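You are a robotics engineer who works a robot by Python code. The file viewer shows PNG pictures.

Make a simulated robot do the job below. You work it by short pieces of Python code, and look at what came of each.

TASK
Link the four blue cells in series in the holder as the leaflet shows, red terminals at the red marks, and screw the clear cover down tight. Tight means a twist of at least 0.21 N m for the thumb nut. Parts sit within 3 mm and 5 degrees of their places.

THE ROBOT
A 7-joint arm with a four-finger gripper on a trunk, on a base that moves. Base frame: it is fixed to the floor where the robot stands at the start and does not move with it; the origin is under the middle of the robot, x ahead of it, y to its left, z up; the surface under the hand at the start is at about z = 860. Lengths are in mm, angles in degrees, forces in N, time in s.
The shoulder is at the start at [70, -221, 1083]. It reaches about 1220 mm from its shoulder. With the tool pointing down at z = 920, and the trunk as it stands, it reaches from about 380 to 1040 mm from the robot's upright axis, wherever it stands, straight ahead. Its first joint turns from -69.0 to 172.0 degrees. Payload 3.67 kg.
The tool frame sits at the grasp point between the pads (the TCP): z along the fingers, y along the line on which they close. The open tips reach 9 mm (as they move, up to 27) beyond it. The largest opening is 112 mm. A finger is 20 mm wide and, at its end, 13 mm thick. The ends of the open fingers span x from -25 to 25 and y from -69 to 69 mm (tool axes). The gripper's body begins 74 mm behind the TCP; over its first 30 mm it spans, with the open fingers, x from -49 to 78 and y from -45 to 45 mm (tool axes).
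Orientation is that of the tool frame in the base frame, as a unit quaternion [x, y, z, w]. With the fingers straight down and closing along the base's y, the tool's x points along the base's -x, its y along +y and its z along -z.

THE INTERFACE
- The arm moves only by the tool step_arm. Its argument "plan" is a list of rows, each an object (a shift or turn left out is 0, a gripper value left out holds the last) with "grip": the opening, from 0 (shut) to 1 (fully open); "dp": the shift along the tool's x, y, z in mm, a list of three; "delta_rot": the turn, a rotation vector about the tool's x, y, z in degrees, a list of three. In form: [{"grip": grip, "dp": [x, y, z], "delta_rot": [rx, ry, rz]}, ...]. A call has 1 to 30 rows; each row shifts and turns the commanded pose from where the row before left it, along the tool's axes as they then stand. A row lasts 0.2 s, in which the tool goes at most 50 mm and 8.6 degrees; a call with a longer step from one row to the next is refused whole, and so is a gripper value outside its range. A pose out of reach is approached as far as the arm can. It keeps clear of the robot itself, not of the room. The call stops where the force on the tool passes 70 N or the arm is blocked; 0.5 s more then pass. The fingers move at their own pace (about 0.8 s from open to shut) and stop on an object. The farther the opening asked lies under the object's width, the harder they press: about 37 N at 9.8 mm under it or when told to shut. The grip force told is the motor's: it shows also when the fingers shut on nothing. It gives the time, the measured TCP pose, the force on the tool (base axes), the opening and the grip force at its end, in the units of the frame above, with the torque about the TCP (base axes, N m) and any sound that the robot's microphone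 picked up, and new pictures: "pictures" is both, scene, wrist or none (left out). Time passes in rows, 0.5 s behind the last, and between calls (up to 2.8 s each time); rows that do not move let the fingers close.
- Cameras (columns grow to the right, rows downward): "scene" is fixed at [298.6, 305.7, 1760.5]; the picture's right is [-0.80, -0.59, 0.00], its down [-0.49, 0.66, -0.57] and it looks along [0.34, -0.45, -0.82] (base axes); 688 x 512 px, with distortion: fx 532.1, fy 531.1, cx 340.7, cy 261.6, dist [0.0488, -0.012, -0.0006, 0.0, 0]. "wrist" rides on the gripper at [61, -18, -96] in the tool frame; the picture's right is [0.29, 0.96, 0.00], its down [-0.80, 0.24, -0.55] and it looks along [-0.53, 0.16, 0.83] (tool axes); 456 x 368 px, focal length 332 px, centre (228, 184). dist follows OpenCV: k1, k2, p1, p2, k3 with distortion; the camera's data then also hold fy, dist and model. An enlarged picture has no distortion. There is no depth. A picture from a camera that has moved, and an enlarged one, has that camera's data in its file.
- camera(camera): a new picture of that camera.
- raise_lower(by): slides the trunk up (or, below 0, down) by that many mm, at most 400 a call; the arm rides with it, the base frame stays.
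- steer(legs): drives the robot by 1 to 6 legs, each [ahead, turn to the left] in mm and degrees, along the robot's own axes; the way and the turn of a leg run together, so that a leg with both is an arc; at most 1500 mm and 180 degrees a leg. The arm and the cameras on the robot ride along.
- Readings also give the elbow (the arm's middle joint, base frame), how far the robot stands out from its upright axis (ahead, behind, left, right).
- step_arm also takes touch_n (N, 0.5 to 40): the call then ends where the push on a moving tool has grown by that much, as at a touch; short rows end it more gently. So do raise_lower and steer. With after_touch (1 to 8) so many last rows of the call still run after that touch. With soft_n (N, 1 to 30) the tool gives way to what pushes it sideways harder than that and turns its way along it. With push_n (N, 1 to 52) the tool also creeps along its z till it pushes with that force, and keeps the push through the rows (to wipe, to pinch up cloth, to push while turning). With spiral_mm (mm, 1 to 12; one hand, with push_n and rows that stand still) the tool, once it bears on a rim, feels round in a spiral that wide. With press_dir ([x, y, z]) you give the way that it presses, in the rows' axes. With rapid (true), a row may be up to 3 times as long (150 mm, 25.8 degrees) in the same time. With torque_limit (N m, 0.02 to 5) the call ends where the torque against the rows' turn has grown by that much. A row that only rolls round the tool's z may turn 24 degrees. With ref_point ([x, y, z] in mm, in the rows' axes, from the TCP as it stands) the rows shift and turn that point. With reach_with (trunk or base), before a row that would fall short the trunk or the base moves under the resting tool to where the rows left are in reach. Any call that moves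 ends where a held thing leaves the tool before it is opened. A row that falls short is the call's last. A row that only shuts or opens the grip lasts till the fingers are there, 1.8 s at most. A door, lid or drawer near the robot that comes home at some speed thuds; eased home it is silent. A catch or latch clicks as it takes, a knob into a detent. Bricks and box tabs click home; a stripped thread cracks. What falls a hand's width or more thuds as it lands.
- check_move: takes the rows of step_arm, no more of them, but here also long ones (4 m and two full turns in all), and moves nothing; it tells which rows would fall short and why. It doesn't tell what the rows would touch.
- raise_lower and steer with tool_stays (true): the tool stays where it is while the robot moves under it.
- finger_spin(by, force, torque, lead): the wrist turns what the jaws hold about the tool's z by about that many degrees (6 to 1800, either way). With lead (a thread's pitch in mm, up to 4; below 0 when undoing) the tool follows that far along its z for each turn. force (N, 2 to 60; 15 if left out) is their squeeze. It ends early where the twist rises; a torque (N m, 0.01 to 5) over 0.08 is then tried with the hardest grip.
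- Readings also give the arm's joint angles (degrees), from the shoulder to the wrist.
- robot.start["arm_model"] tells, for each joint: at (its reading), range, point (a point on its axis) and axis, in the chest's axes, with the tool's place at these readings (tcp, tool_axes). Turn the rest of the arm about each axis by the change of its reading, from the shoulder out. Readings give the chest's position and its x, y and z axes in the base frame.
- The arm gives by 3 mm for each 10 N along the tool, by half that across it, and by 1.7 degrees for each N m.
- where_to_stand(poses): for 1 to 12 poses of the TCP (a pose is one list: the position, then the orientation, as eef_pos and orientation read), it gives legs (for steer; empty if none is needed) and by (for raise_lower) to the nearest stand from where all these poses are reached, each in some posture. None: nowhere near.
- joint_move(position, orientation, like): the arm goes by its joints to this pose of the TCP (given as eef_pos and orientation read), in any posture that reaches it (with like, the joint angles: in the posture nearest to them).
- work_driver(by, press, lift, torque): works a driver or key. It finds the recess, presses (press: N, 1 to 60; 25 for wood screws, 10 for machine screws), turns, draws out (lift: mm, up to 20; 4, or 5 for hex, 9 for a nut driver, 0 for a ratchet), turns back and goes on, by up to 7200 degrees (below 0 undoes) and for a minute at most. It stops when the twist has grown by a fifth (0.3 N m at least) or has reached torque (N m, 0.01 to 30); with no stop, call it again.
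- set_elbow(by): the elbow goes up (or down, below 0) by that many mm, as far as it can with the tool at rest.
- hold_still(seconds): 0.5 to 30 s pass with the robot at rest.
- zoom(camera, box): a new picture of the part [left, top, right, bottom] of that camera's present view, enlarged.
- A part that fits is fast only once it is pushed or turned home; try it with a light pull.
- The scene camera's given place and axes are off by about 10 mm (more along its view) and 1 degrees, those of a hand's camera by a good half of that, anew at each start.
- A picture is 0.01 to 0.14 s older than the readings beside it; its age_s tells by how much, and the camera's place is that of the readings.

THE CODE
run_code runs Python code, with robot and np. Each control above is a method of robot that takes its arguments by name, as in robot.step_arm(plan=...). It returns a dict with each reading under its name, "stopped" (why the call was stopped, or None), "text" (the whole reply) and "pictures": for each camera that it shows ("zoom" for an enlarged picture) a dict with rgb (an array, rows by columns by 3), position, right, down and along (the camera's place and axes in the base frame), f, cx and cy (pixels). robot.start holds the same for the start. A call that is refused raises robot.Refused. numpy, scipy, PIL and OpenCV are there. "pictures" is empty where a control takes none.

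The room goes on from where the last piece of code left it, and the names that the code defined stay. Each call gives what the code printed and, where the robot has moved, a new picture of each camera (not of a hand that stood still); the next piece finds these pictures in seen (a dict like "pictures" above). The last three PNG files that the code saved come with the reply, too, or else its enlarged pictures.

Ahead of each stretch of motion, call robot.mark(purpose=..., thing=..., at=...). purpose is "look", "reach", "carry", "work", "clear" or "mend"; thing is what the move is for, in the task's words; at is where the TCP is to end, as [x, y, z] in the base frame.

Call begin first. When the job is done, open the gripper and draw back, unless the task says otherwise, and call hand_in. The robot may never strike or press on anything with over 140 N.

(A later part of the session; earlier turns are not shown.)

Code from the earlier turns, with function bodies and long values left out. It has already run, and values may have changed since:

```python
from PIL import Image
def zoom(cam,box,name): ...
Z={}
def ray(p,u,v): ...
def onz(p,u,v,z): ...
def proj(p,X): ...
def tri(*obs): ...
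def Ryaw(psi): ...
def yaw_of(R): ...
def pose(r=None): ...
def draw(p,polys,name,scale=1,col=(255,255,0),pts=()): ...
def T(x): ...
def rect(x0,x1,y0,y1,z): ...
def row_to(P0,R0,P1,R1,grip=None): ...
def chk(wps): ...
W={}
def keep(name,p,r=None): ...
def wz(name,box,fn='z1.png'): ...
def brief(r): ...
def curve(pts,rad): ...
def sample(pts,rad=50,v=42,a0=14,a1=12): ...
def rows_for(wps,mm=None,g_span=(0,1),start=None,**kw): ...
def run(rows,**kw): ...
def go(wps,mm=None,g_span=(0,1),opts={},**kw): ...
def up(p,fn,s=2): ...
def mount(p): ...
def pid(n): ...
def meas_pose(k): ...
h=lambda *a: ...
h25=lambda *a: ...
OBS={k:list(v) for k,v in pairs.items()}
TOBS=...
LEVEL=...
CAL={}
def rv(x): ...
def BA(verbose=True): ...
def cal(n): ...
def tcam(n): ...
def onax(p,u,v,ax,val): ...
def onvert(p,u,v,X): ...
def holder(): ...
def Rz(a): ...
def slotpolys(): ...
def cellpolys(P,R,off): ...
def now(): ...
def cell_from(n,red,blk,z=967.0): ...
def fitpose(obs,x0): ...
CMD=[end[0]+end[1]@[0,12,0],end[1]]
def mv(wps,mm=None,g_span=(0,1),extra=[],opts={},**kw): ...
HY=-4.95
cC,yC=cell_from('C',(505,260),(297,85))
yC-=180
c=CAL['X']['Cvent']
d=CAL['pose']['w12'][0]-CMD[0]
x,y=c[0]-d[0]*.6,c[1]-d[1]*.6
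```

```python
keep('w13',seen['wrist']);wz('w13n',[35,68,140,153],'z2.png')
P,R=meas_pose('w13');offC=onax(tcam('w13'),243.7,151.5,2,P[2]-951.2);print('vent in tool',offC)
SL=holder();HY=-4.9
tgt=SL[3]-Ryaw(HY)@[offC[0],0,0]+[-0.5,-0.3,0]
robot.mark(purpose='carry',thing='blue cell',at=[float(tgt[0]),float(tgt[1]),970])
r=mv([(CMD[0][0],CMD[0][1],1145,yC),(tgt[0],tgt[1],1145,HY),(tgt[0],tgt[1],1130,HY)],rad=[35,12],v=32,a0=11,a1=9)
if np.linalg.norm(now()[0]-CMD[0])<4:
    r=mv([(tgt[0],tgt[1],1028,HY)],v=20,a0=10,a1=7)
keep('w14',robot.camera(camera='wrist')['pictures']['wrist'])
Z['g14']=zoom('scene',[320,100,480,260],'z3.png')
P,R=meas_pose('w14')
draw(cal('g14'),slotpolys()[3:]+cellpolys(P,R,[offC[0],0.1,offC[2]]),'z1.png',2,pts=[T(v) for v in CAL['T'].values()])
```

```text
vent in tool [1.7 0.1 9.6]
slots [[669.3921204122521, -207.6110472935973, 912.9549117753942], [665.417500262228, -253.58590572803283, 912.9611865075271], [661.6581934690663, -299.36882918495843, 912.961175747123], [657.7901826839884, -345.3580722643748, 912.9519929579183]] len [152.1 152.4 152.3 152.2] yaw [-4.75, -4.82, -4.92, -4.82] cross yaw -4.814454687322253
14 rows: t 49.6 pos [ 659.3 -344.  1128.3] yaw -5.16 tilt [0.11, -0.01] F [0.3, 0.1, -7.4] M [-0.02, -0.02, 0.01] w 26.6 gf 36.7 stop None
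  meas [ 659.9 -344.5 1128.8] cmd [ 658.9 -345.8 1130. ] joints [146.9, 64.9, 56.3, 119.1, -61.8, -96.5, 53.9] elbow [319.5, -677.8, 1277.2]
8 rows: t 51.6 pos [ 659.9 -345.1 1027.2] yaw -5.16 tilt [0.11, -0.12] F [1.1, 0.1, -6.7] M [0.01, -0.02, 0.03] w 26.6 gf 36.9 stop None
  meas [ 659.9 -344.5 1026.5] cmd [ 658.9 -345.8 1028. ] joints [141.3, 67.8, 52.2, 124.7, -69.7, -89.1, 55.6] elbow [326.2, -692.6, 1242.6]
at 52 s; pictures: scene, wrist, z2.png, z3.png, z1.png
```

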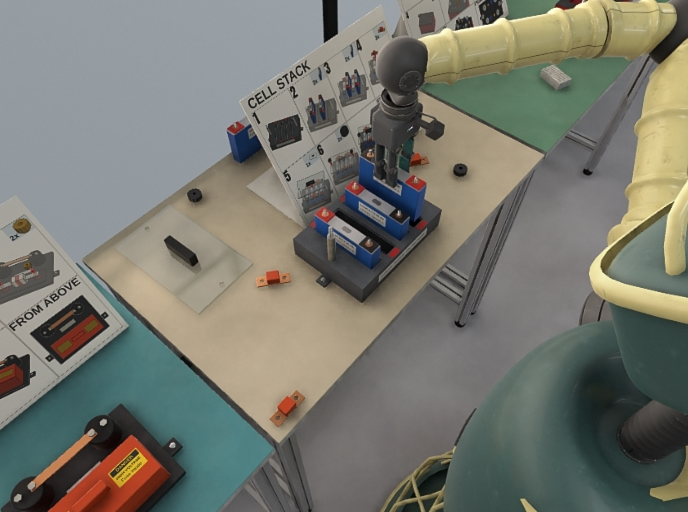

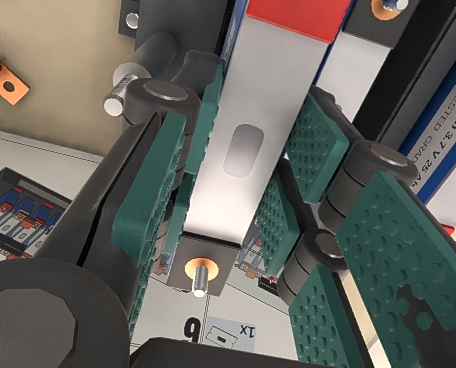

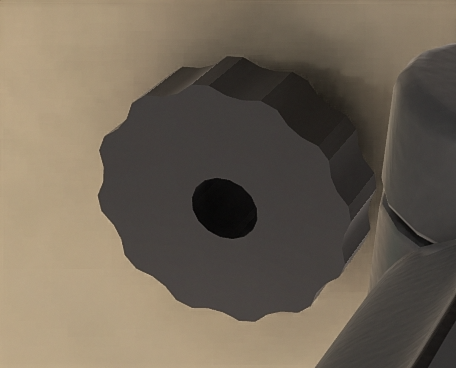

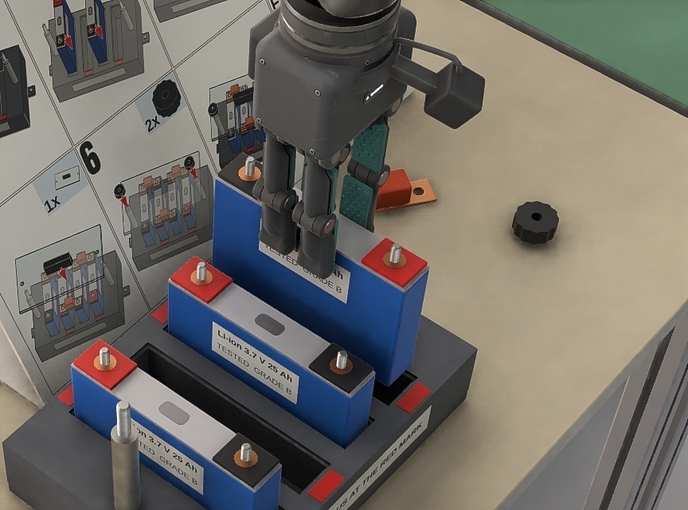

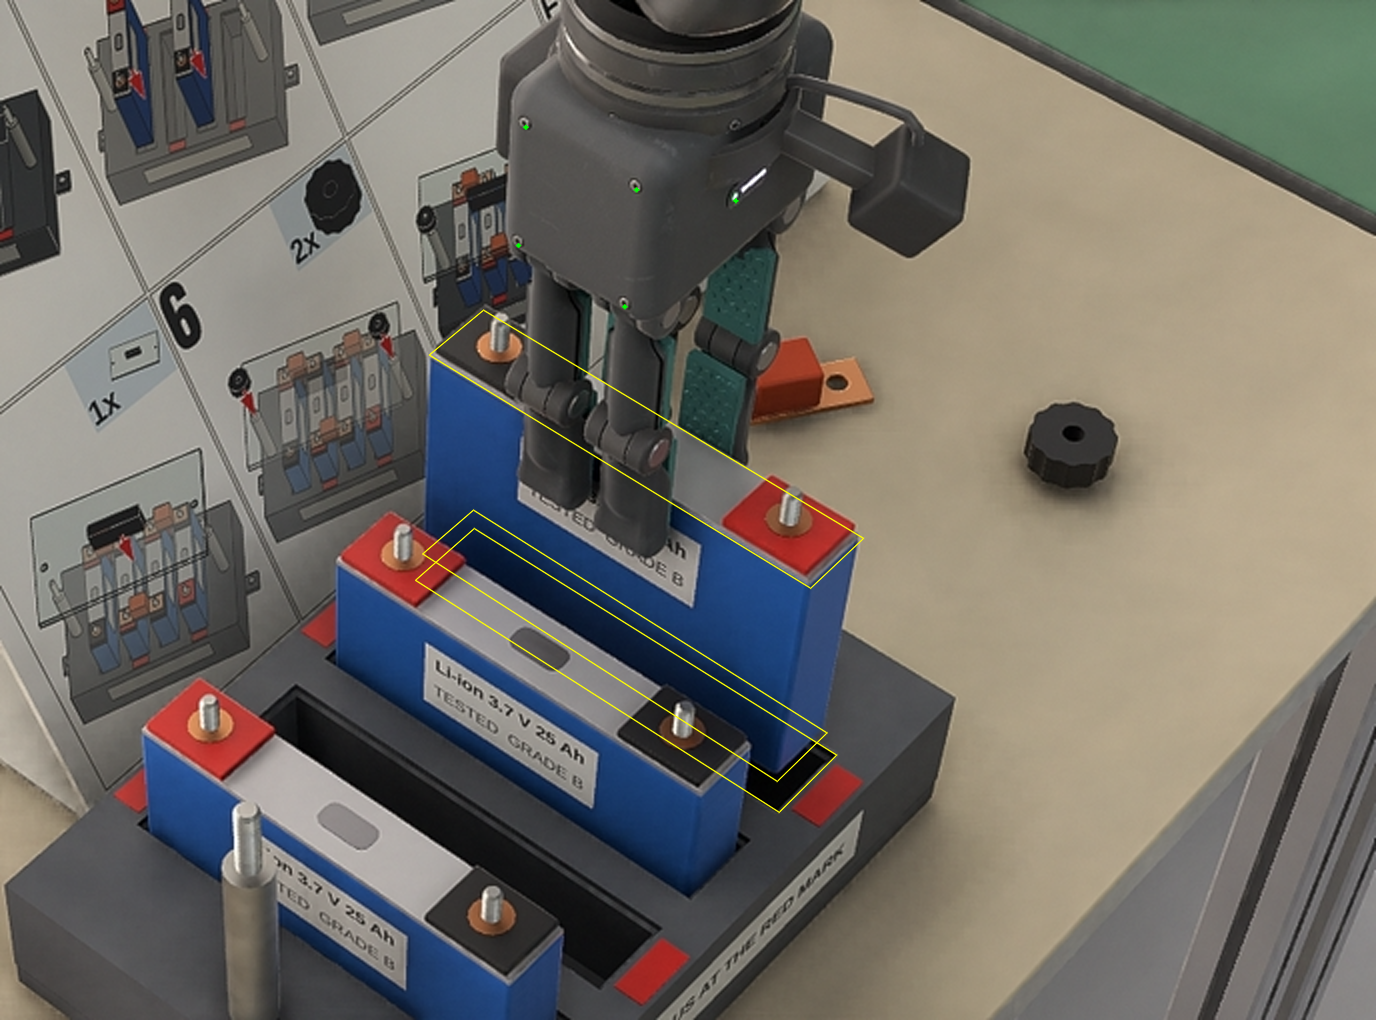

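```python
wz('w14p',[75,45,175,125],'z1.png');wz('w14l',[0,50,90,120],'z2.png')
HY=-4.7
x,y=CMD[0][0]-0.9,CMD[0][1]-0.6
r=mv([(x,y,1021,HY),(x,y,961,HY)],rad=2,v=5,opts={'touch_n':11})
```

```text
14 rows: t 54.9 pos [ 658.2 -345.6  970.7] yaw -4.81 tilt [0.11, -0.12] F [0.4, 0.8, -4.2] M [0.05, 0.01, -0.06] w 26.6 gf 36.9 stop stopped in row 14: the force on the tool changed by as much as was asked; the commanded pose now lies on the row's line, as far along as the tool got
  meas [ 659.1 -345.   970.9] cmd [ 658.  -346.4  970.8] joints [138.6, 68.5, 48.6, 126.7, -74.3, -84.4, 56.0] elbow [332.1, -695.5, 1227.3]
at 55 s; pictures: scene, wrist, z1.png, z2.png
```

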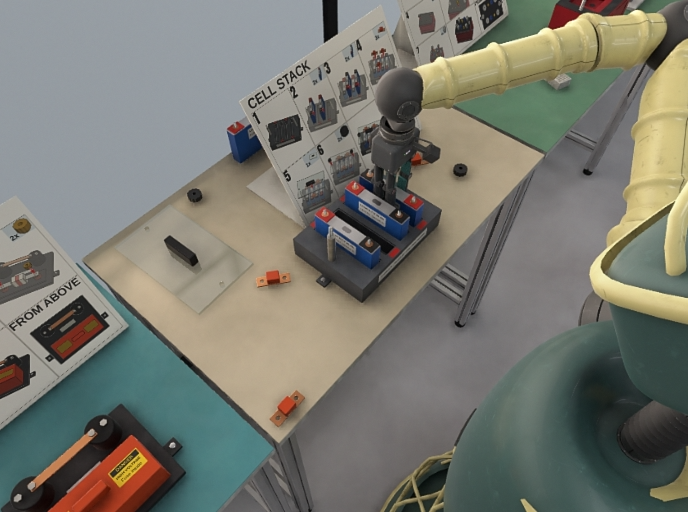

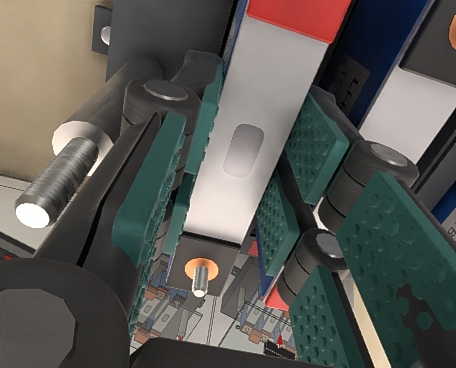

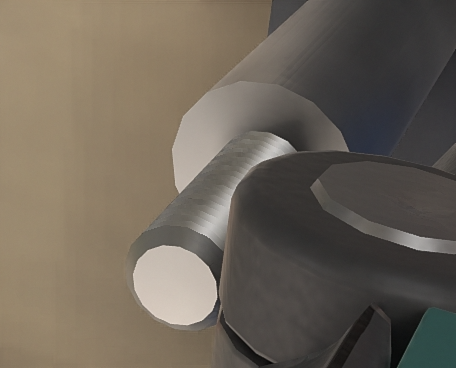

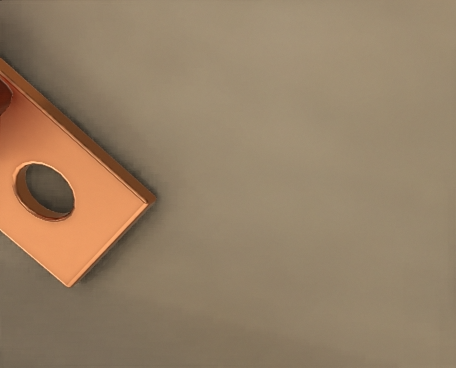

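```python
keep('w15',seen['wrist']);wz('w15p',[0,115,140,230],'z3.png')
p=cal('D');red=onz(p,222,198,966.7);b0=onz(p,257,441,860.5);b1=onz(p,389,345,860.5)
yD=float(np.degrees(np.arctan2(*(b0-b1)[[1,0]])));cD=red-56*np.array([np.cos(np.radians(yD)),np.sin(np.radians(yD)),0]);yD-=180;print(cD,yD)
robot.mark(purpose='clear',thing='blue cell',at=[float(a) for a in CMD[0]])
run([{'grip':32.5/112}])
robot.mark(purpose='reach',thing='blue cell',at=[float(cD[0]),float(cD[1]),961])
r=mv([(CMD[0][0],CMD[0][1],1120,HY),(800,-350,1235,-35),(cD[0],cD[1],1235,yD),(cD[0],cD[1],1140,yD)],mm=52,g_span=(0.4,0.7),rad=[50,60,55],v=40,a0=10,a1=8)
keep('w16',robot.camera(camera='wrist')['pictures']['wrist']);print(proj(cal('w16'),[cD[0],cD[1],951.3]))
```

```text
[1041.4 -357.6  966.7] -95.44354932597311
1 rows: t 55.5 pos [ 657.8 -345.5  970.3] yaw -4.81 tilt [0.23, -0.01] F [0.5, -0.5, 0.4] M [-0.04, -0.05, 0.02] w 32.4 gf 0.1 stop None
   mean force [0.23, 0.61, -1.27]
22 rows: t 60.4 pos [1041.5 -356.7 1140.7] yaw -95.51 tilt [-0.01, -0.16] F [0.0, -0.9, 0.1] M [0.03, 0.0, 0.02] w 51.2 gf 0.0 stop None
  meas [1042.  -357.1 1140.8] cmd [1041.4 -357.6 1140. ] joints [125.5, 28.1, 46.6, 54.1, -51.2, -90.3, 109.5] elbow [569.0, -445.4, 1332.8]
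[233.4  48.7]
at 60 s; pictures: scene, wrist, z3.png
```

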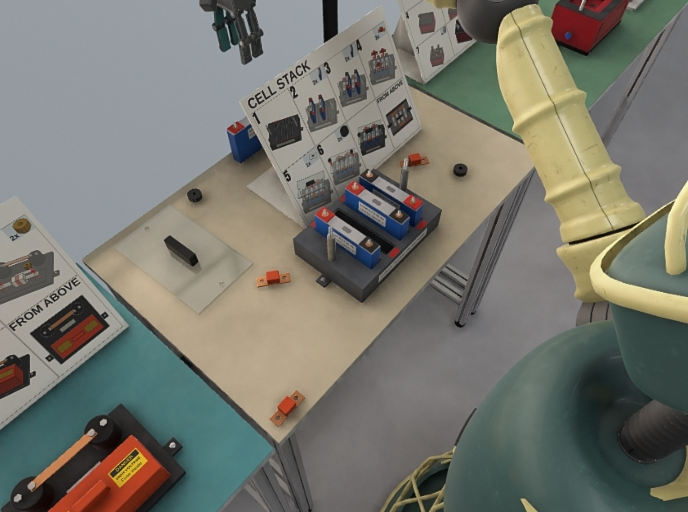

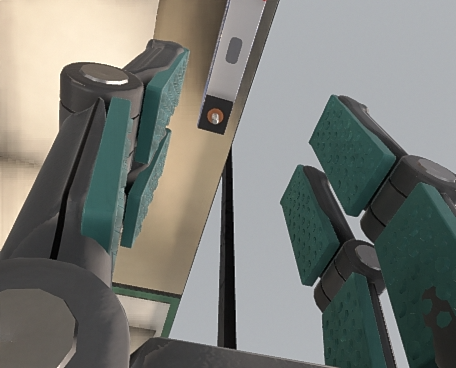

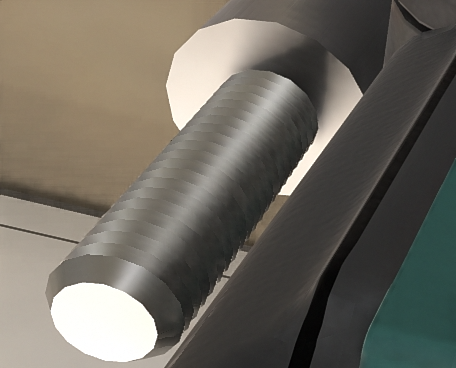

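```python
wz('w16a',[170,25,300,140],'z1.png')
Z['in134']=zoom('scene',[295,145,455,280],'z2.png')
AM=robot.start['arm_model']
def fk(q,chest):
    Rr=np.eye(3);t=np.zeros(3);pts=[];axs=[]
    for i in range(7):
        a=Rr@np.array(AM['axis'][i]);p=Rr@np.array(AM['point'][i])+t;pts.append(p+chest);axs.append(a)
        M=rv(a/np.linalg.norm(a)*(q[i]-AM['at'][i]));Rr=M@Rr;t=M@(t-p)+p
    return np.array(pts),np.array(axs),Rr@np.array(AM['tcp'])+t+chest
TLc=CAL['X']['leafTL'];TRc=onz(cal('leaf'),433,12,TLc[2]);print(TLc,TRc)
def clear(pts):
    a=np.linspace(pts[4],pts[5],60);b=np.linspace(TLc,TRc,100)
    return np.linalg.norm(a[:,None]-b[None],axis=2).min()
def predict(r,dz):
    q=np.array(r['joint angles'],float);ch=np.array(r['chest position'])
    for k in range(30):
        pts,axs,tcp=fk(q,ch);J=np.vstack([np.cross(axs,tcp-pts).T,axs.T])
        q+=np.degrees(np.linalg.pinv(J)@[0,0,dz/30,0,0,0])
    pts,_,tcp=fk(q,ch);print('pred tcp',tcp,'elbow',pts[3],'axis to leaflet',clear(pts))
predict(r,-100);predict(r,-180)
r=mv([(cD[0],cD[1]-0.5,1040,yD)],v=25,a0=10,a1=7)
predict(r,-80)
keep('w17',robot.camera(camera='wrist')['pictures']['wrist']);wz('w17a',[130,55,320,210],'z3.png')
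```

```text
[ 933.6 -230.8 1124.2] [ 898.6 -648.4 1124.2]
pred tcp [1041.7 -354.4 1041.9] elbow [ 574.5 -465.5 1305.8] axis to leaflet 154.63581132382163
pred tcp [1041.2 -354.3  962. ] elbow [ 583.8 -474.7 1276.7] axis to leaflet 87.27078742901722
7 rows: t 62.2 pos [1042.6 -357.7 1040.9] yaw -95.51 tilt [-0.09, -0.24] F [0.6, -0.1, -0.8] M [-0.02, 0.02, 0.0] w 51.2 gf 0.2 stop None
  meas [1043.3 -357.4 1041. ] cmd [1041.4 -358.1 1040. ] joints [122.2, 30.4, 44.3, 60.8, -52.4, -81.8, 111.8] elbow [574.9, -466.0, 1307.4]
pred tcp [1042.8 -356.   960.3] elbow [ 584.9 -471.8 1277.7] axis to leaflet 86.73440158066686
at 62 s; pictures: scene, wrist, z1.png, z2.png, z3.png
```

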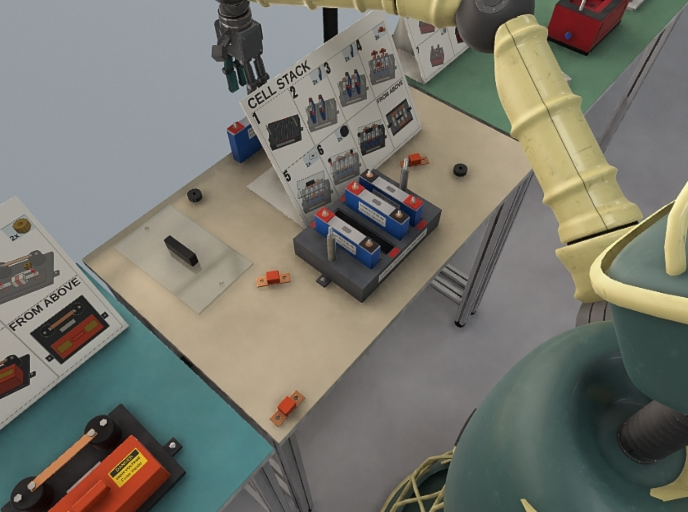

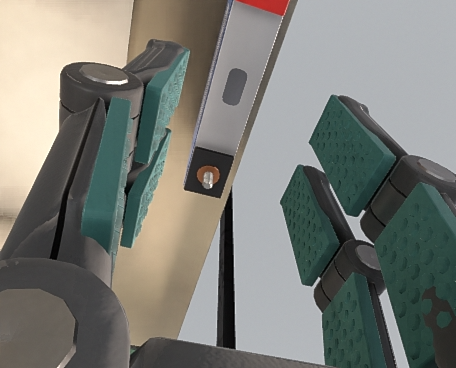

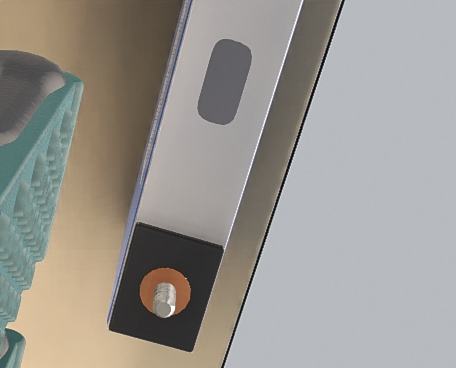

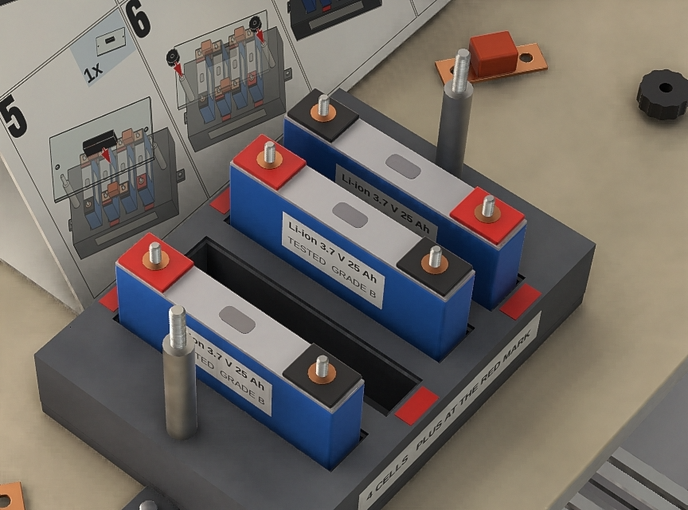

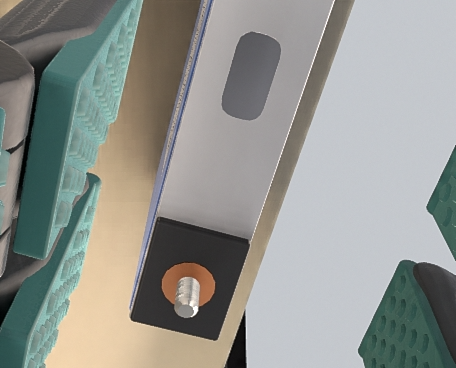

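```python
v16=onz(cal('w16a'),224,82,951.3);v17=onz(cal('w17a'),251,76,951.3);b17=onz(cal('w17a'),185,311,966.7);b16=onz(cal('w16a'),163,311,966.7)
print(v16,v17,b16,b17,np.degrees(np.arctan2(*(b17-v17)[[1,0]])),np.degrees(np.arctan2(*(b16-v16)[[1,0]])))
d=meas_pose('w17')[0]-CMD[0];x,y=v17[0]-0.7*d[0],v17[1]-0.7*d[1]
r=mv([(x,y,992,yD)],v=20,a0=10,a1=7)
if np.linalg.norm(now()[0]-CMD[0])<4:
    r=mv([(x,y,960,yD)],v=6,opts={'touch_n':4})
    if not r['stopped'] and np.linalg.norm(now()[0]-CMD[0])<3.5: r=run([{'grip':0}])
```

```text
[1041.9 -359.   951.3] [1042.5 -358.4  951.3] [1037.  -415.6  966.7] [1037.2 -415.3  966.7] -95.24027718975447 -94.97737193144731
5 rows: t 63.5 pos [1042.  -358.8  991.7] yaw -95.51 tilt [-0.09, -0.24] F [-0.7, 0.0, -0.6] M [0.02, 0.01, 0.01] w 51.2 gf 0.1 stop None
  meas [1041.8 -358.6  992.1] cmd [1041.1 -358.9  992. ] joints [120.2, 31.3, 43.9, 63.1, -53.5, -78.3, 112.8] elbow [576.6, -474.0, 1289.8]
6 rows: t 65.4 pos [1041.8 -359.6  960.5] yaw -95.51 tilt [-0.01, -0.16] F [0.2, -0.5, 0.6] M [0.01, -0.05, 0.01] w 51.2 gf 0.2 stop None
  meas [1042.7 -358.9  961.1] cmd [1041.1 -358.9  960. ] joints [118.4, 31.8, 43.9, 64.1, -54.5, -76.2, 113.5] elbow [584.2, -475.9, 1277.4]
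1 rows: t 66.6 pos [1042.  -359.5  960.1] yaw -95.59 tilt [0.17, 0.15] F [0.4, 1.2, 0.1] M [-0.01, 0.1, 0.03] w 26.8 gf 36.6 stop None
   mean force [-0.15, 0.82, -0.05]
at 67 s; pictures: scene, wrist
```

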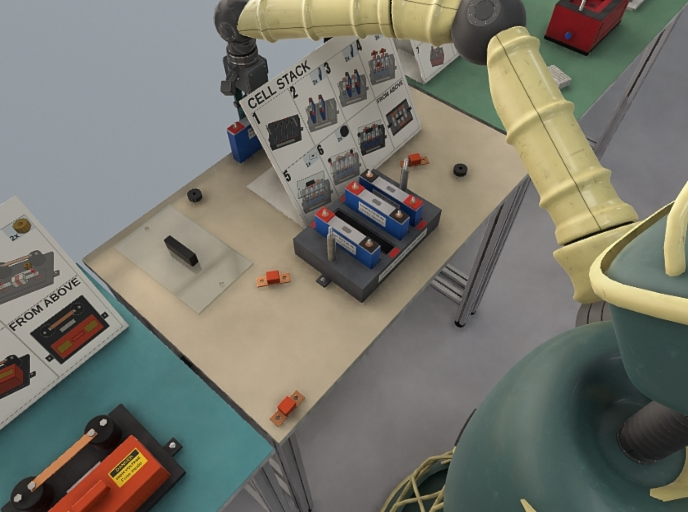

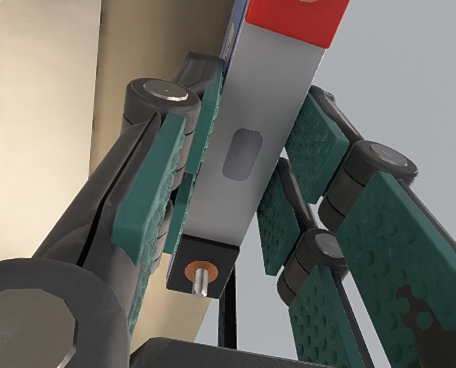

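```python
keep('w18',seen['wrist'])
P,R=meas_pose('w18');offD=onax(tcam('w18'),242,155,2,P[2]-951.2);print('vent in tool',offD)
HY=-4.8
tgt=SL[1]-Ryaw(HY)@[offD[0],0,0]+[-0.8,-0.8,0]
robot.mark(purpose='carry',thing='blue cell',at=[float(tgt[0]),float(tgt[1]),970])
r=mv([(CMD[0][0],CMD[0][1],1130,yD),(1020,-355,1290,yD),(790,-290,1290,-30),(tgt[0],tgt[1],1225,HY),(tgt[0],tgt[1],1125,HY)],rad=[60,55,60,50],v=40,a0=11,a1=8)
if np.linalg.norm(now()[0]-CMD[0])<4:
    r=mv([(tgt[0],tgt[1],1028,HY)],v=20,a0=10,a1=7)
keep('w19',robot.camera(camera='wrist')['pictures']['wrist'])
Z['g19']=zoom('scene',[300,120,450,275],'t.png')
P,R=meas_pose('w19')
draw(cal('g19'),slotpolys()[1:2]+cellpolys(P,R,[offD[0],0.1,offD[2]]),'t.png',2,pts=[T(v) for v in CAL['T'].values()])
```

```text
vent in tool [ 0.6 -0.2  8.8]
26 rows: t 72.2 pos [ 665.1 -254.9 1126.9] yaw -4.93 tilt [0.0, 0.11] F [-0.1, -0.1, -7.8] M [0.01, -0.02, 0.03] w 26.5 gf 36.9 stop None
  meas [ 666.1 -254.5 1127.4] cmd [ 665.2 -254.4 1125. ] joints [143.8, 55.9, 59.0, 120.2, -58.2, -90.4, 61.3] elbow [372.7, -633.2, 1327.9]
7 rows: t 74.2 pos [ 664.4 -253.2 1029.7] yaw -4.81 tilt [0.01, 0.23] F [0.6, -0.4, -7.9] M [-0.04, -0.02, -0.02] w 26.5 gf 36.9 stop None
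  meas [ 664.8 -253.5 1029.8] cmd [ 665.2 -254.4 1028. ] joints [138.0, 57.5, 55.3, 125.6, -66.0, -83.2, 63.8] elbow [388.7, -643.7, 1293.0]
at 74 s; pictures: scene, wrist, t.png
```

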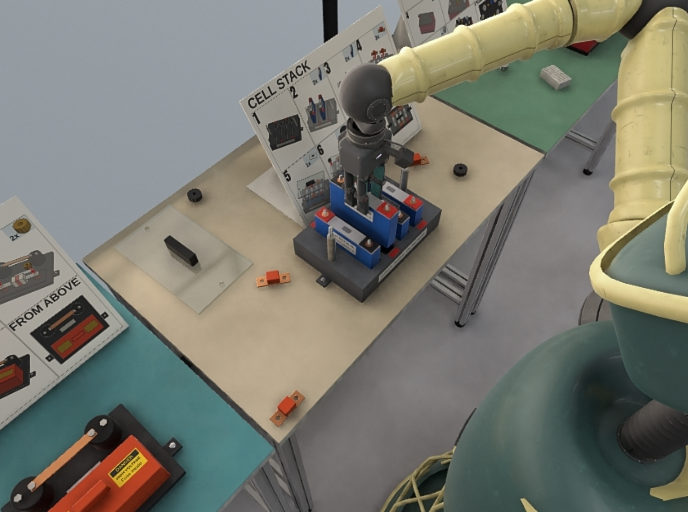

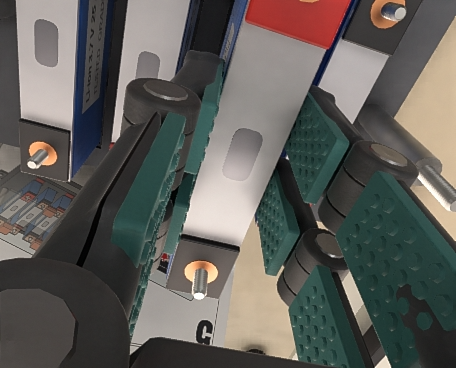

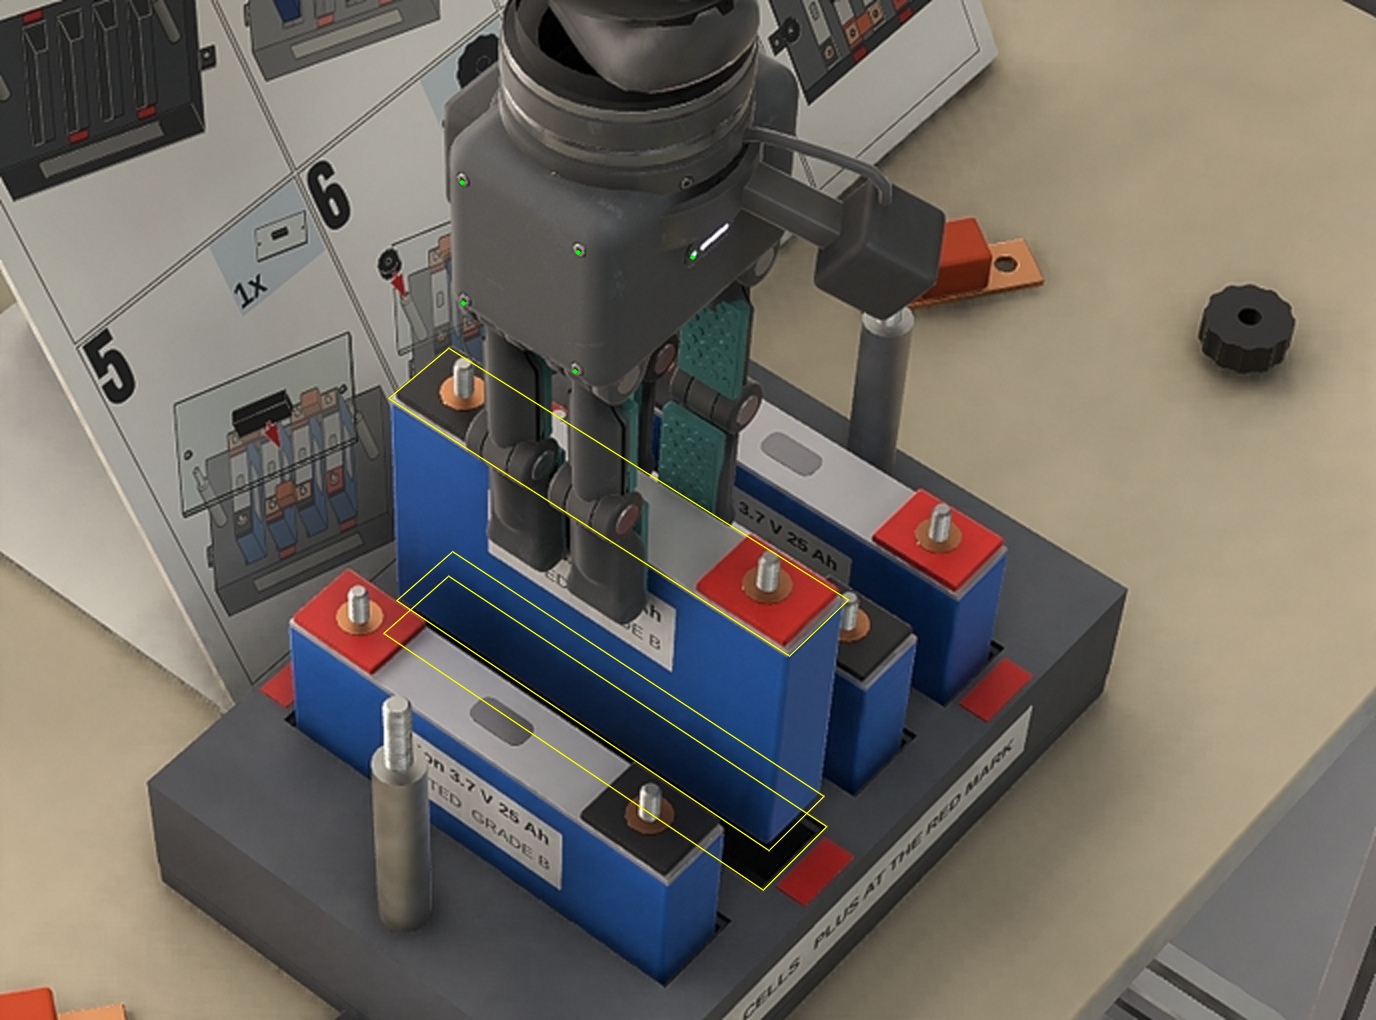

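```python
wz('w19a',[0,115,100,195],'t.png');wz('w19b',[340,0,440,80],'t.png')
Image.fromarray(np.hstack([W['w19a']['rgb'],W['w19b']['rgb']])).save('t.png')
x,y=CMD[0][0]+0.4,CMD[0][1]
r=mv([(x,y,1021,HY),(x,y,959,HY)],rad=2,v=5,opts={'touch_n':11})
```

```text
14 rows: t 77.6 pos [ 665.7 -254.5  969.9] yaw -4.81 tilt [0.0, 0.11] F [-0.9, 1.6, -4.5] M [-0.05, -0.08, 0.03] w 26.5 gf 36.9 stop stopped in row 14: the force on the tool changed by as much as was asked; the commanded pose now lies on the row's line, as far along as the tool got
  meas [ 665.6 -254.2  970.3] cmd [ 665.6 -254.4  970.3] joints [134.3, 57.7, 52.4, 127.7, -71.2, -78.4, 65.3] elbow [402.7, -646.0, 1278.2]
at 78 s; pictures: scene, wrist, t.png
```

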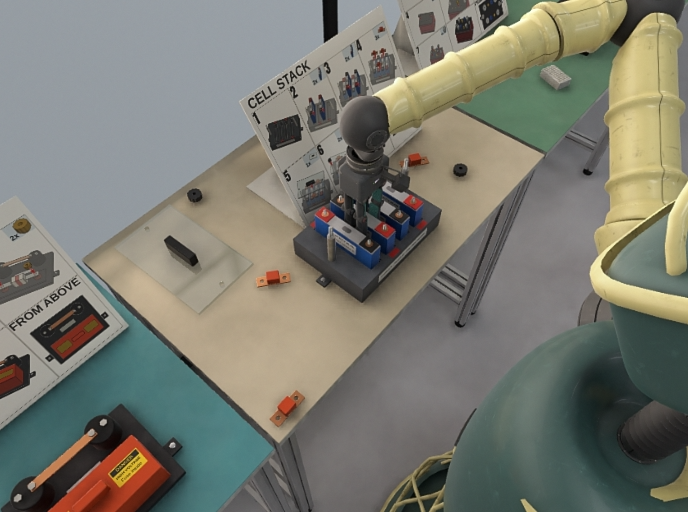

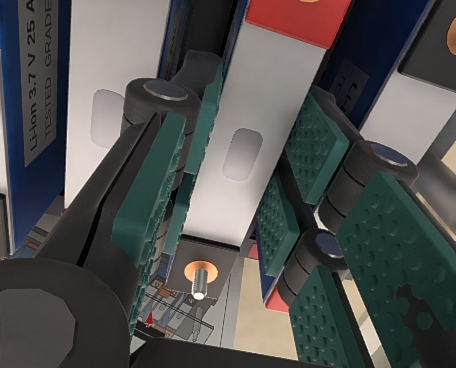

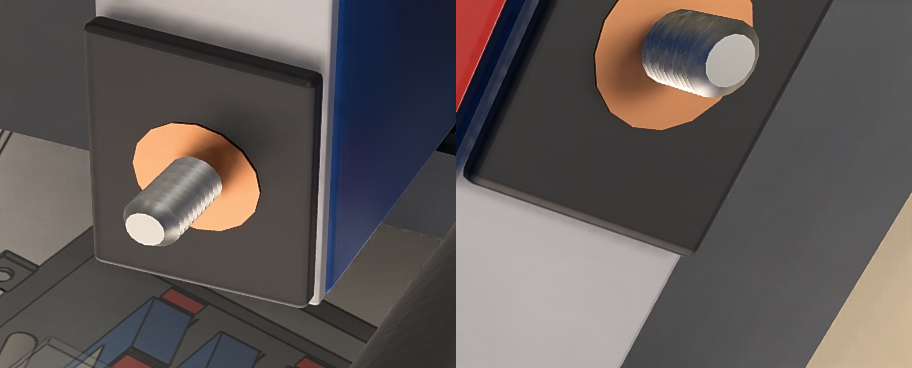

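```python
OBS['post2']=[('H2',423,22),('in134',463,54),('w14p',175,284),('w15p',104,322)]
OBS['post1'].append(('in134',177,311))
OBS['nut2']=[('C',432,187),('w13n',225,208)]
OBS['L3a']=[('w12a',198,262),('w14l',44,191)]
OBS['c4blk']=[('in134',324,98),('w19a',146,229)]
OBS['c1blk']=[('in134',322,358),('w19b',730-456,61)]
LEVEL+=[['post1','post2'],['nut1','nut2'],['c3red','c4blk','c1blk']];LEVEL[2].append('L3a')
BA()
zl=CAL['X']['L1a'][2]
p=cal('L');pl=np.array([onz(p,*q,zl) for q in [(381,151),(434,196),(275,372),(220,324)]]);print('plate',pl,np.linalg.norm(pl-np.roll(pl,1,0),axis=1))
L1=np.array([onz(p,381,199,zl),onz(p,272,318,zl)]);print(L1,np.linalg.norm(L1[0]-L1[1]),L1.mean(0))
ht=onvert(p,323.5,239.5,L1.mean(0));print('handle top',ht)
pl=np.array([onz(p,*q,ht[2]) for q in [(328,183),(381,230),(320,296),(265,250)]]);print('handle',np.linalg.norm(pl-np.roll(pl,1,0),axis=1))
p=cal('w8a');print('w8',[onz(p,*q,ht[2]-1) for q in [(299,183),(396,175),(401,264),(311,272)]],[onz(p,*q,zl) for q in [(287,69),(382,58),(400,292),(315,300)]])
L2=np.array([CAL['X']['L2b'],CAL['X']['L2a']]);L3=np.array([onz(cal('C'),222,142,zl),CAL['X']['L3a']])
for L in (L1,L2,L3): print(L.mean(0),np.linalg.norm(L[0]-L[1]),np.degrees(np.arctan2(*(L[1]-L[0])[[1,0]])))
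```

```text
cost 63.6 n 205 scene [1.38, 2.32, 13.27, 0.09, -0.18, 0.5] wrist [-10.22, -1.64, 4.7, 0.48, -0.1, -0.12] sd [1.68, 1.61, 1.86, 0.1, 0.1, 0.06, 0.39, 0.31, 1.01, 0.09, 0.1, 0.08]
big [('leafTL', 'D', [0.3, 2.8]), ('leafTL', 'w0l', [-2.4, 3.4]), (('f', 2, 2, -1), 'g2', [-2.6, 5.4]), (('f', 2, -1, -1), 'g2', [-2.7, 6.1])]
pose corr {'w0': [0.2, -0.0, 0.1], 'w1': [0.2, -0.1, 0.0], 'w10': [-0.0, 0.3, -0.2], 'w12': [-1.0, 0.7, 0.0], 'w13': [0.6, -0.2, 0.3], 'w14': [0.4, -0.2, 0.3], 'w15': [-0.2, -0.2, -0.0], 'w19': [-0.1, 0.1, -0.1], 'w2': [-0.3, 0.1, -0.3], 'w3': [-0.1, 0.0, -0.0], 'w4': [0.0, -0.3, 0.1], 'w8': [0.0, -0.0, -0.2]}
fingers [ 5.1 24.8] [[56.48254227221714, 8.63747646029175], [28.25514874436104, 24.530631544371595], [30.74062071756279, -20.083204438561538]]
{'Ablk': [866.6, -156.9, 966.4], 'Ared': [978.4, -168.6, 966.5], 'post1': [673.1, -162.5, 1011.7], 'hc': [765.9, -154.4, 912.7], 's1a': [746.5, -198.1, 912.7], 's1b': [743.7, -229.3, 912.7], 's2a': [742.6, -244.2, 912.7], 's2b': [739.8, -275.4, 912.7], 's3a': [738.7, -290.1, 912.7], 's3b': [735.9, -321.4, 912.7], 's4a': [734.8, -335.8, 912.7], 's4b': [731.9, -367.4, 912.7], 'L2a': [775.8, -61.5, 863.1], 'L2b': [744.3, -95.0, 863.1], 'Ab1': [851.2, -142.7, 860.3], 'Ab2': [848.4, -166.8, 860.3], 'ch1': [1063.3, -17.6, 866.3], 'ch2': [835.5, -8.3, 866.4], 'Avent': [922.4, -162.7, 951.0], 'nut1': [1045.3, -143.9, 875.8], 'leafTL': [933.4, -230.9, 1124.2], 'cc3': [818.9, -83.4, 866.3], 'cc4': [824.5, 68.0, 866.4], 'hc2': [743.0, -413.8, 912.7], 'Bred': [595.0, 41.1, 966.4], 'Bvent': [567.8, -8.3, 951.1], 'L1a': [566.1, 88.3, 863.1], 'Cblk': [637.8, -492.0, 966.4], 'Cvent': [584.2, -475.0, 951.1], 'hc3': [560.5, -397.0, 912.6], 'n4b': [580.0, -353.6, 912.7], 'c3red': [717.1, -302.4, 977.7], 'post2': [654.0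, -389.8, 1011.7], 'nut2': [599.8, -561.5, 875.8], 'L3a': [718.0, -510.4, 863.1], 'c4blk': [713.1, -347.9, 977.7], 'c1blk': [613.5, -201.4, 977.7]}
plate [[575.3  76.8 863.1]
 [554.1  78.4 863.1]
 [558.6 145.5 863.1]
 [580.3 144.2 863.1]] [67.6 21.3 67.3 21.7]
[[566.1  88.2 863.1]
 [569.3 134.1 863.1]] 45.9802432407618 [567.7 111.1 863.1]
handle top [567.5 110.9 878.3]
handle [26.  21.2 25.2 21.2]
w8 [array([577.8,  98.3, 877.3]), array([555.8, 100.8, 877.3]), array([558.1, 126.3, 877.3]), array([579.6, 124.1, 877.3])] [array([575.9,  76.2, 863.1]), array([554.2,  78. , 863.1]), array([559.3, 146. , 863.1]), array([581.2, 144. , 863.1])]
[567.7 111.1 863.1] 45.9802432407618 86.01992193465044
[760.  -78.2 863.1] 45.954581957744324 46.826135233405616
[ 703.4 -528.1  863.1] 45.82951340914726 50.36699139424999
at 78 s; pictures: none, as the robot has not moved
```

```python
c=L2.mean(0);yl=46.8
robot.mark(purpose='clear',thing='blue cell',at=[float(a) for a in CMD[0]])
run([{'grip':32/112}])
robot.mark(purpose='reach',thing='link',at=[float(c[0]),float(c[1]),890])
r=mv([(CMD[0][0],CMD[0][1],1095,HY),(c[0]-0.5,c[1]-0.7,1095,yl),(c[0]-0.5,c[1]-0.7,975,yl)],mm=42,g_span=(0.4,0.7),rad=[45,50],v=34,a0=10,a1=7)
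keep('w20',robot.camera(camera='wrist')['pictures']['wrist']);print(proj(cal('w20'),L2))
wz('w20a',[165,10,315,135],'z1.png')
Z['all']=zoom('scene',[305,155,440,265],'z2.png')
```

```text
1 rows: t 79.0 pos [ 664.9 -254.2  969.4] yaw -4.93 tilt [0.0, 0.11] F [-0.4, 0.2, -0.1] M [-0.01, 0.01, 0.01] w 32.4 gf 0.0 stop None
   mean force [-0.05, 0.3, -0.22]
17 rows: t 82.7 pos [759.3 -77.8 975.7] yaw 46.67 tilt [-0.2, 0.17] F [-0.3, 0.3, 0.2] M [0.0, -0.05, -0.01] w 42.8 gf 0.1 stop None
  meas [760.1 -78.  975.6] cmd [759.5 -78.9 975. ] joints [122.2, 35.5, 63.6, 112.4, -67.9, -75.3, 21.1] elbow [553.8, -497.5, 1305.4]
[[248.2  35.4]
 [225.3 109.9]]
at 83 s; pictures: scene, wrist, z1.png, z2.png
```

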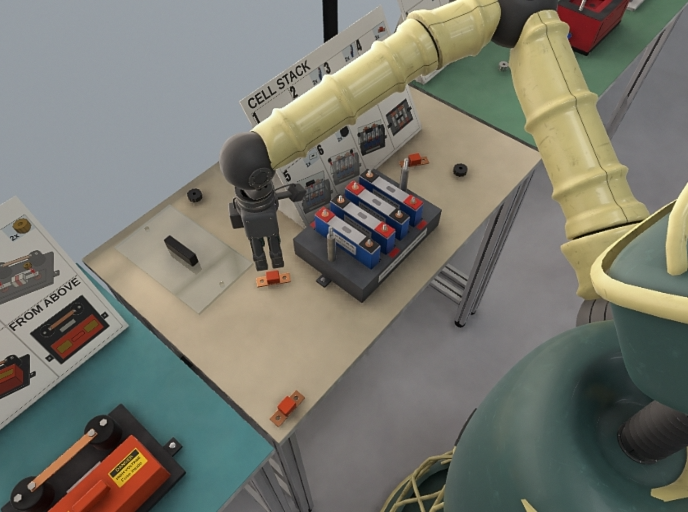

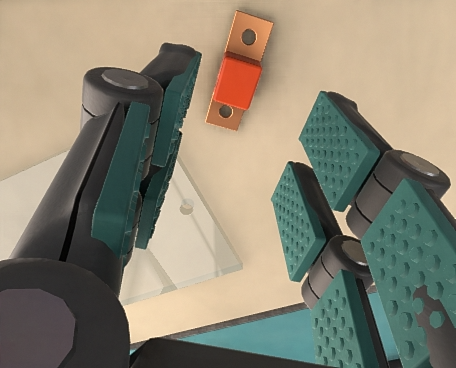

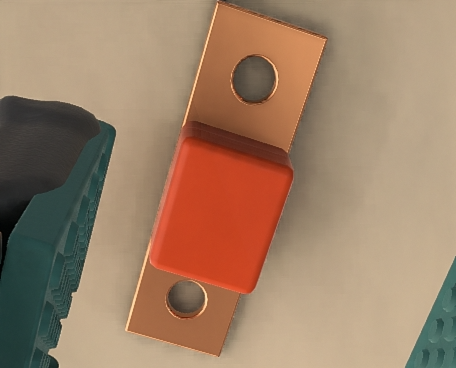

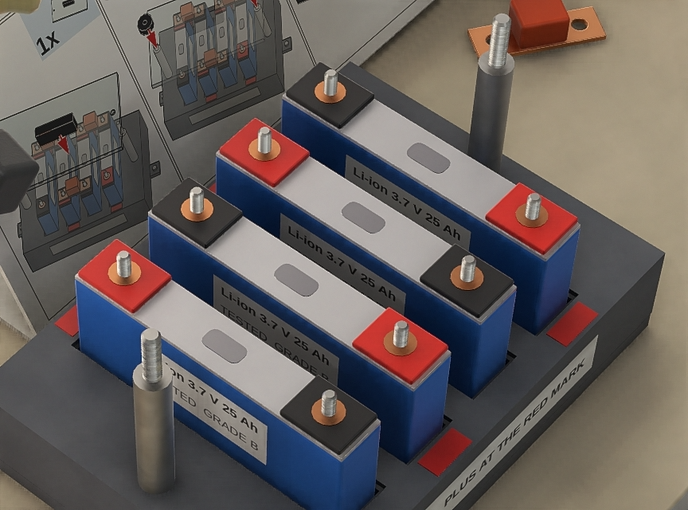

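```python
wz('w20c',[140,170,260,290],'z1.png')
p=cal('all');zs=977.2
FAR=np.array([onz(p,*q,zs) for q in [(124,255),(196,191),(264,131),(331,74)]]);NEAR=np.array([onz(p,*q,zs) for q in [(328,394),(401,326),(468,260),(534,198)]])
print(FAR,NEAR,np.linalg.norm(np.diff(FAR,axis=0),axis=1),np.linalg.norm(np.diff(NEAR,axis=0),axis=1))
a=onz(cal('w20a'),254,79,863.1);b=onz(cal('w20a'),186,299,863.1);c=(a+b)/2;print(a,b,c,'hole dia',np.linalg.norm(onz(cal('w20a'),231,73,863.1)-onz(cal('w20a'),277,86,863.1)))
x,y=c[0]-0.5,c[1]-0.7
r=mv([(x,y,916,yl)],v=20,a0=10,a1=7)
if np.linalg.norm(now()[0]-CMD[0])<3.5:
    r=mv([(x,y,890,yl)],mm=34,v=6,opts={'touch_n':4})
    if not r['stopped'] and np.linalg.norm(now()[0]-CMD[0])<3: r=run([{'grip':0}])
keep('w21',robot.camera(camera='wrist')['pictures']['wrist']);wz('w21a',[150,30,330,200],'z2.png')
```

```text
[[ 724.6 -211.2  977.2]
 [ 721.1 -257.6  977.2]
 [ 717.5 -302.9  977.2]
 [ 713.1 -348.2  977.2]] [[ 614.  -201.2  977.2]
 [ 609.4 -247.5  977.2]
 [ 606.1 -293.3  977.2]
 [ 601.8 -338.7  977.2]] [46.6 45.5 45.4] [46.5 45.9 45.6]
[744.3 -94.1 863.1] [776.  -60.3 863.1] [760.2 -77.2 863.1] hole dia 9.261111818761822
6 rows: t 84.2 pos [760.4 -78.3 915. ] yaw 46.67 tilt [-0.2, 0.17] F [0.1, 0.2, -0.4] M [0.05, 0.01, -0.03] w 42.8 gf 0.0 stop None
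  meas [761.  -77.9 914.7] cmd [759.7 -77.9 916. ] joints [118.4, 35.0, 61.5, 113.5, -72.4, -71.5, 23.0] elbow [571.6, -491.7, 1279.8]
5 rows: t 85.9 pos [759.3 -76.6 888.6] yaw 46.52 tilt [0.01, 0.26] F [-0.3, -0.4, -0.3] M [-0.02, 0.02, 0.01] w 32.8 gf 0.2 stop None
  meas [760.1 -76.3 889.2] cmd [759.7 -77.9 890. ] joints [116.6, 34.6, 60.6, 113.6, -74.3, -69.9, 23.8] elbow [575.1, -491.5, 1269.4]
1 rows: t 86.5 pos [761.8 -77.3 889.7] yaw 46.52 tilt [0.01, 0.26] F [0.5, 0.1, -0.3] M [0.02, 0.01, -0.01] w 22.0 gf 37.0 stop None
   mean force [0.36, -0.11, -0.24]
at 87 s; pictures: scene, wrist, z1.png, z2.png
```

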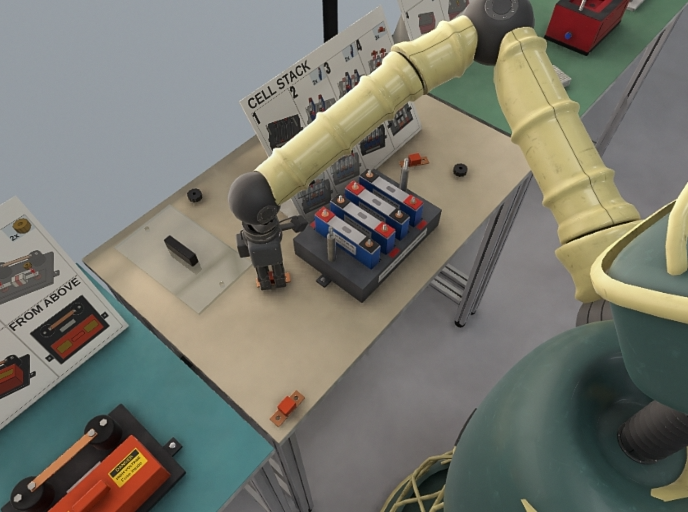

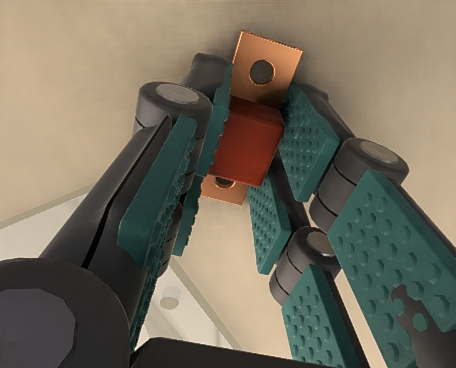

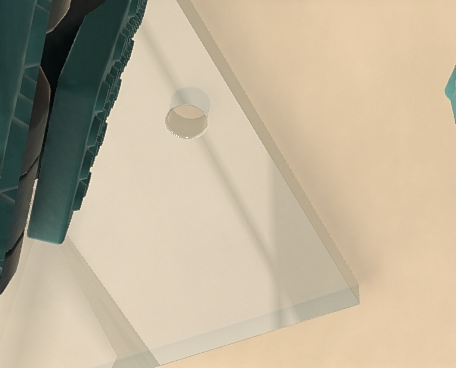

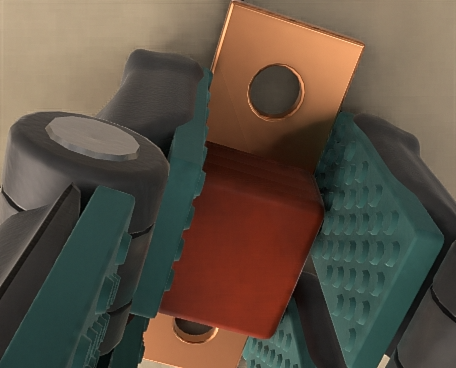

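```python
zt=meas_pose('w21')[0][2]-863.1;p=tcam('w21a')
hn=onax(p,276,92,2,zt);hf=onax(p,196,326,2,zt);print(zt,hn,hf,[onax(p,*q,2,zt) for q in [(233,2),(365,46)]])
def linkpose(a,b):
    d=a-b;return (a+b)/2,float(np.degrees(np.arctan2(d[1],d[0])))
c,yp=linkpose(FAR[0],FAR[1]);tgt=c-Ryaw(yp)@(hn-[23,0,zt])+[-0.5,-0.7,0];print(c,yp,tgt)
robot.mark(purpose='carry',thing='link',at=[float(tgt[0]),float(tgt[1]),994])
r=mv([(CMD[0][0],CMD[0][1],1075,yl),(tgt[0],tgt[1],1075,yp),(tgt[0],tgt[1],1050,yp)],rad=[45,20],v=34,a0=11,a1=8)
if np.linalg.norm(now()[0]-CMD[0])<3.5: r=mv([(tgt[0],tgt[1],1013,yp)],v=15,a0=10,a1=6)
keep('w22',robot.camera(camera='wrist')['pictures']['wrist']);wz('w22a',[195,15,335,130],'z1.png')
Z['g22']=zoom('scene',[280,145,400,245],'z2.png')
draw(cal('w22'),[],'z3.png',2.5,pts=list(FAR)+list(NEAR)+[CAL['X']['post1'],CAL['X']['hc']])
```

```text
26.356341534490525 [24.6 -0.1 26.4] [-21.8   0.3  26.4] [array([ 35.2, -10.8,  26.4]), array([35.2, 10.7, 26.4])]
[ 722.9 -234.4  977.2] 85.67299720980807 [ 722.4 -233.5  977.2]
14 rows: t 89.7 pos [ 721.3 -233.6 1050.1] yaw 85.70 tilt [0.0, 0.0] F [-0.4, -0.4, -0.4] M [0.01, 0.0, 0.0] w 22.0 gf 36.8 stop None
  meas [ 721.5 -233.6 1050.1] cmd [ 722.4 -233.5 1050. ] joints [126.3, 54.5, 68.7, 117.4, -67.9, -88.8, -27.1] elbow [443.3, -625.8, 1264.9]
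5 rows: t 91.0 pos [ 722.8 -233.  1011.6] yaw 85.70 tilt [0.0, 0.0] F [-0.4, -0.2, -0.4] M [0.02, -0.04, -0.03] w 22.0 gf 36.6 stop None
  meas [ 723.3 -233.3 1011.9] cmd [ 722.4 -233.5 1013. ] joints [123.6, 55.0, 67.6, 118.9, -70.8, -86.3, -26.3] elbow [446.9, -629.6, 1249.7]
at 91 s; pictures: scene, wrist, z1.png, z2.png, z3.png
```

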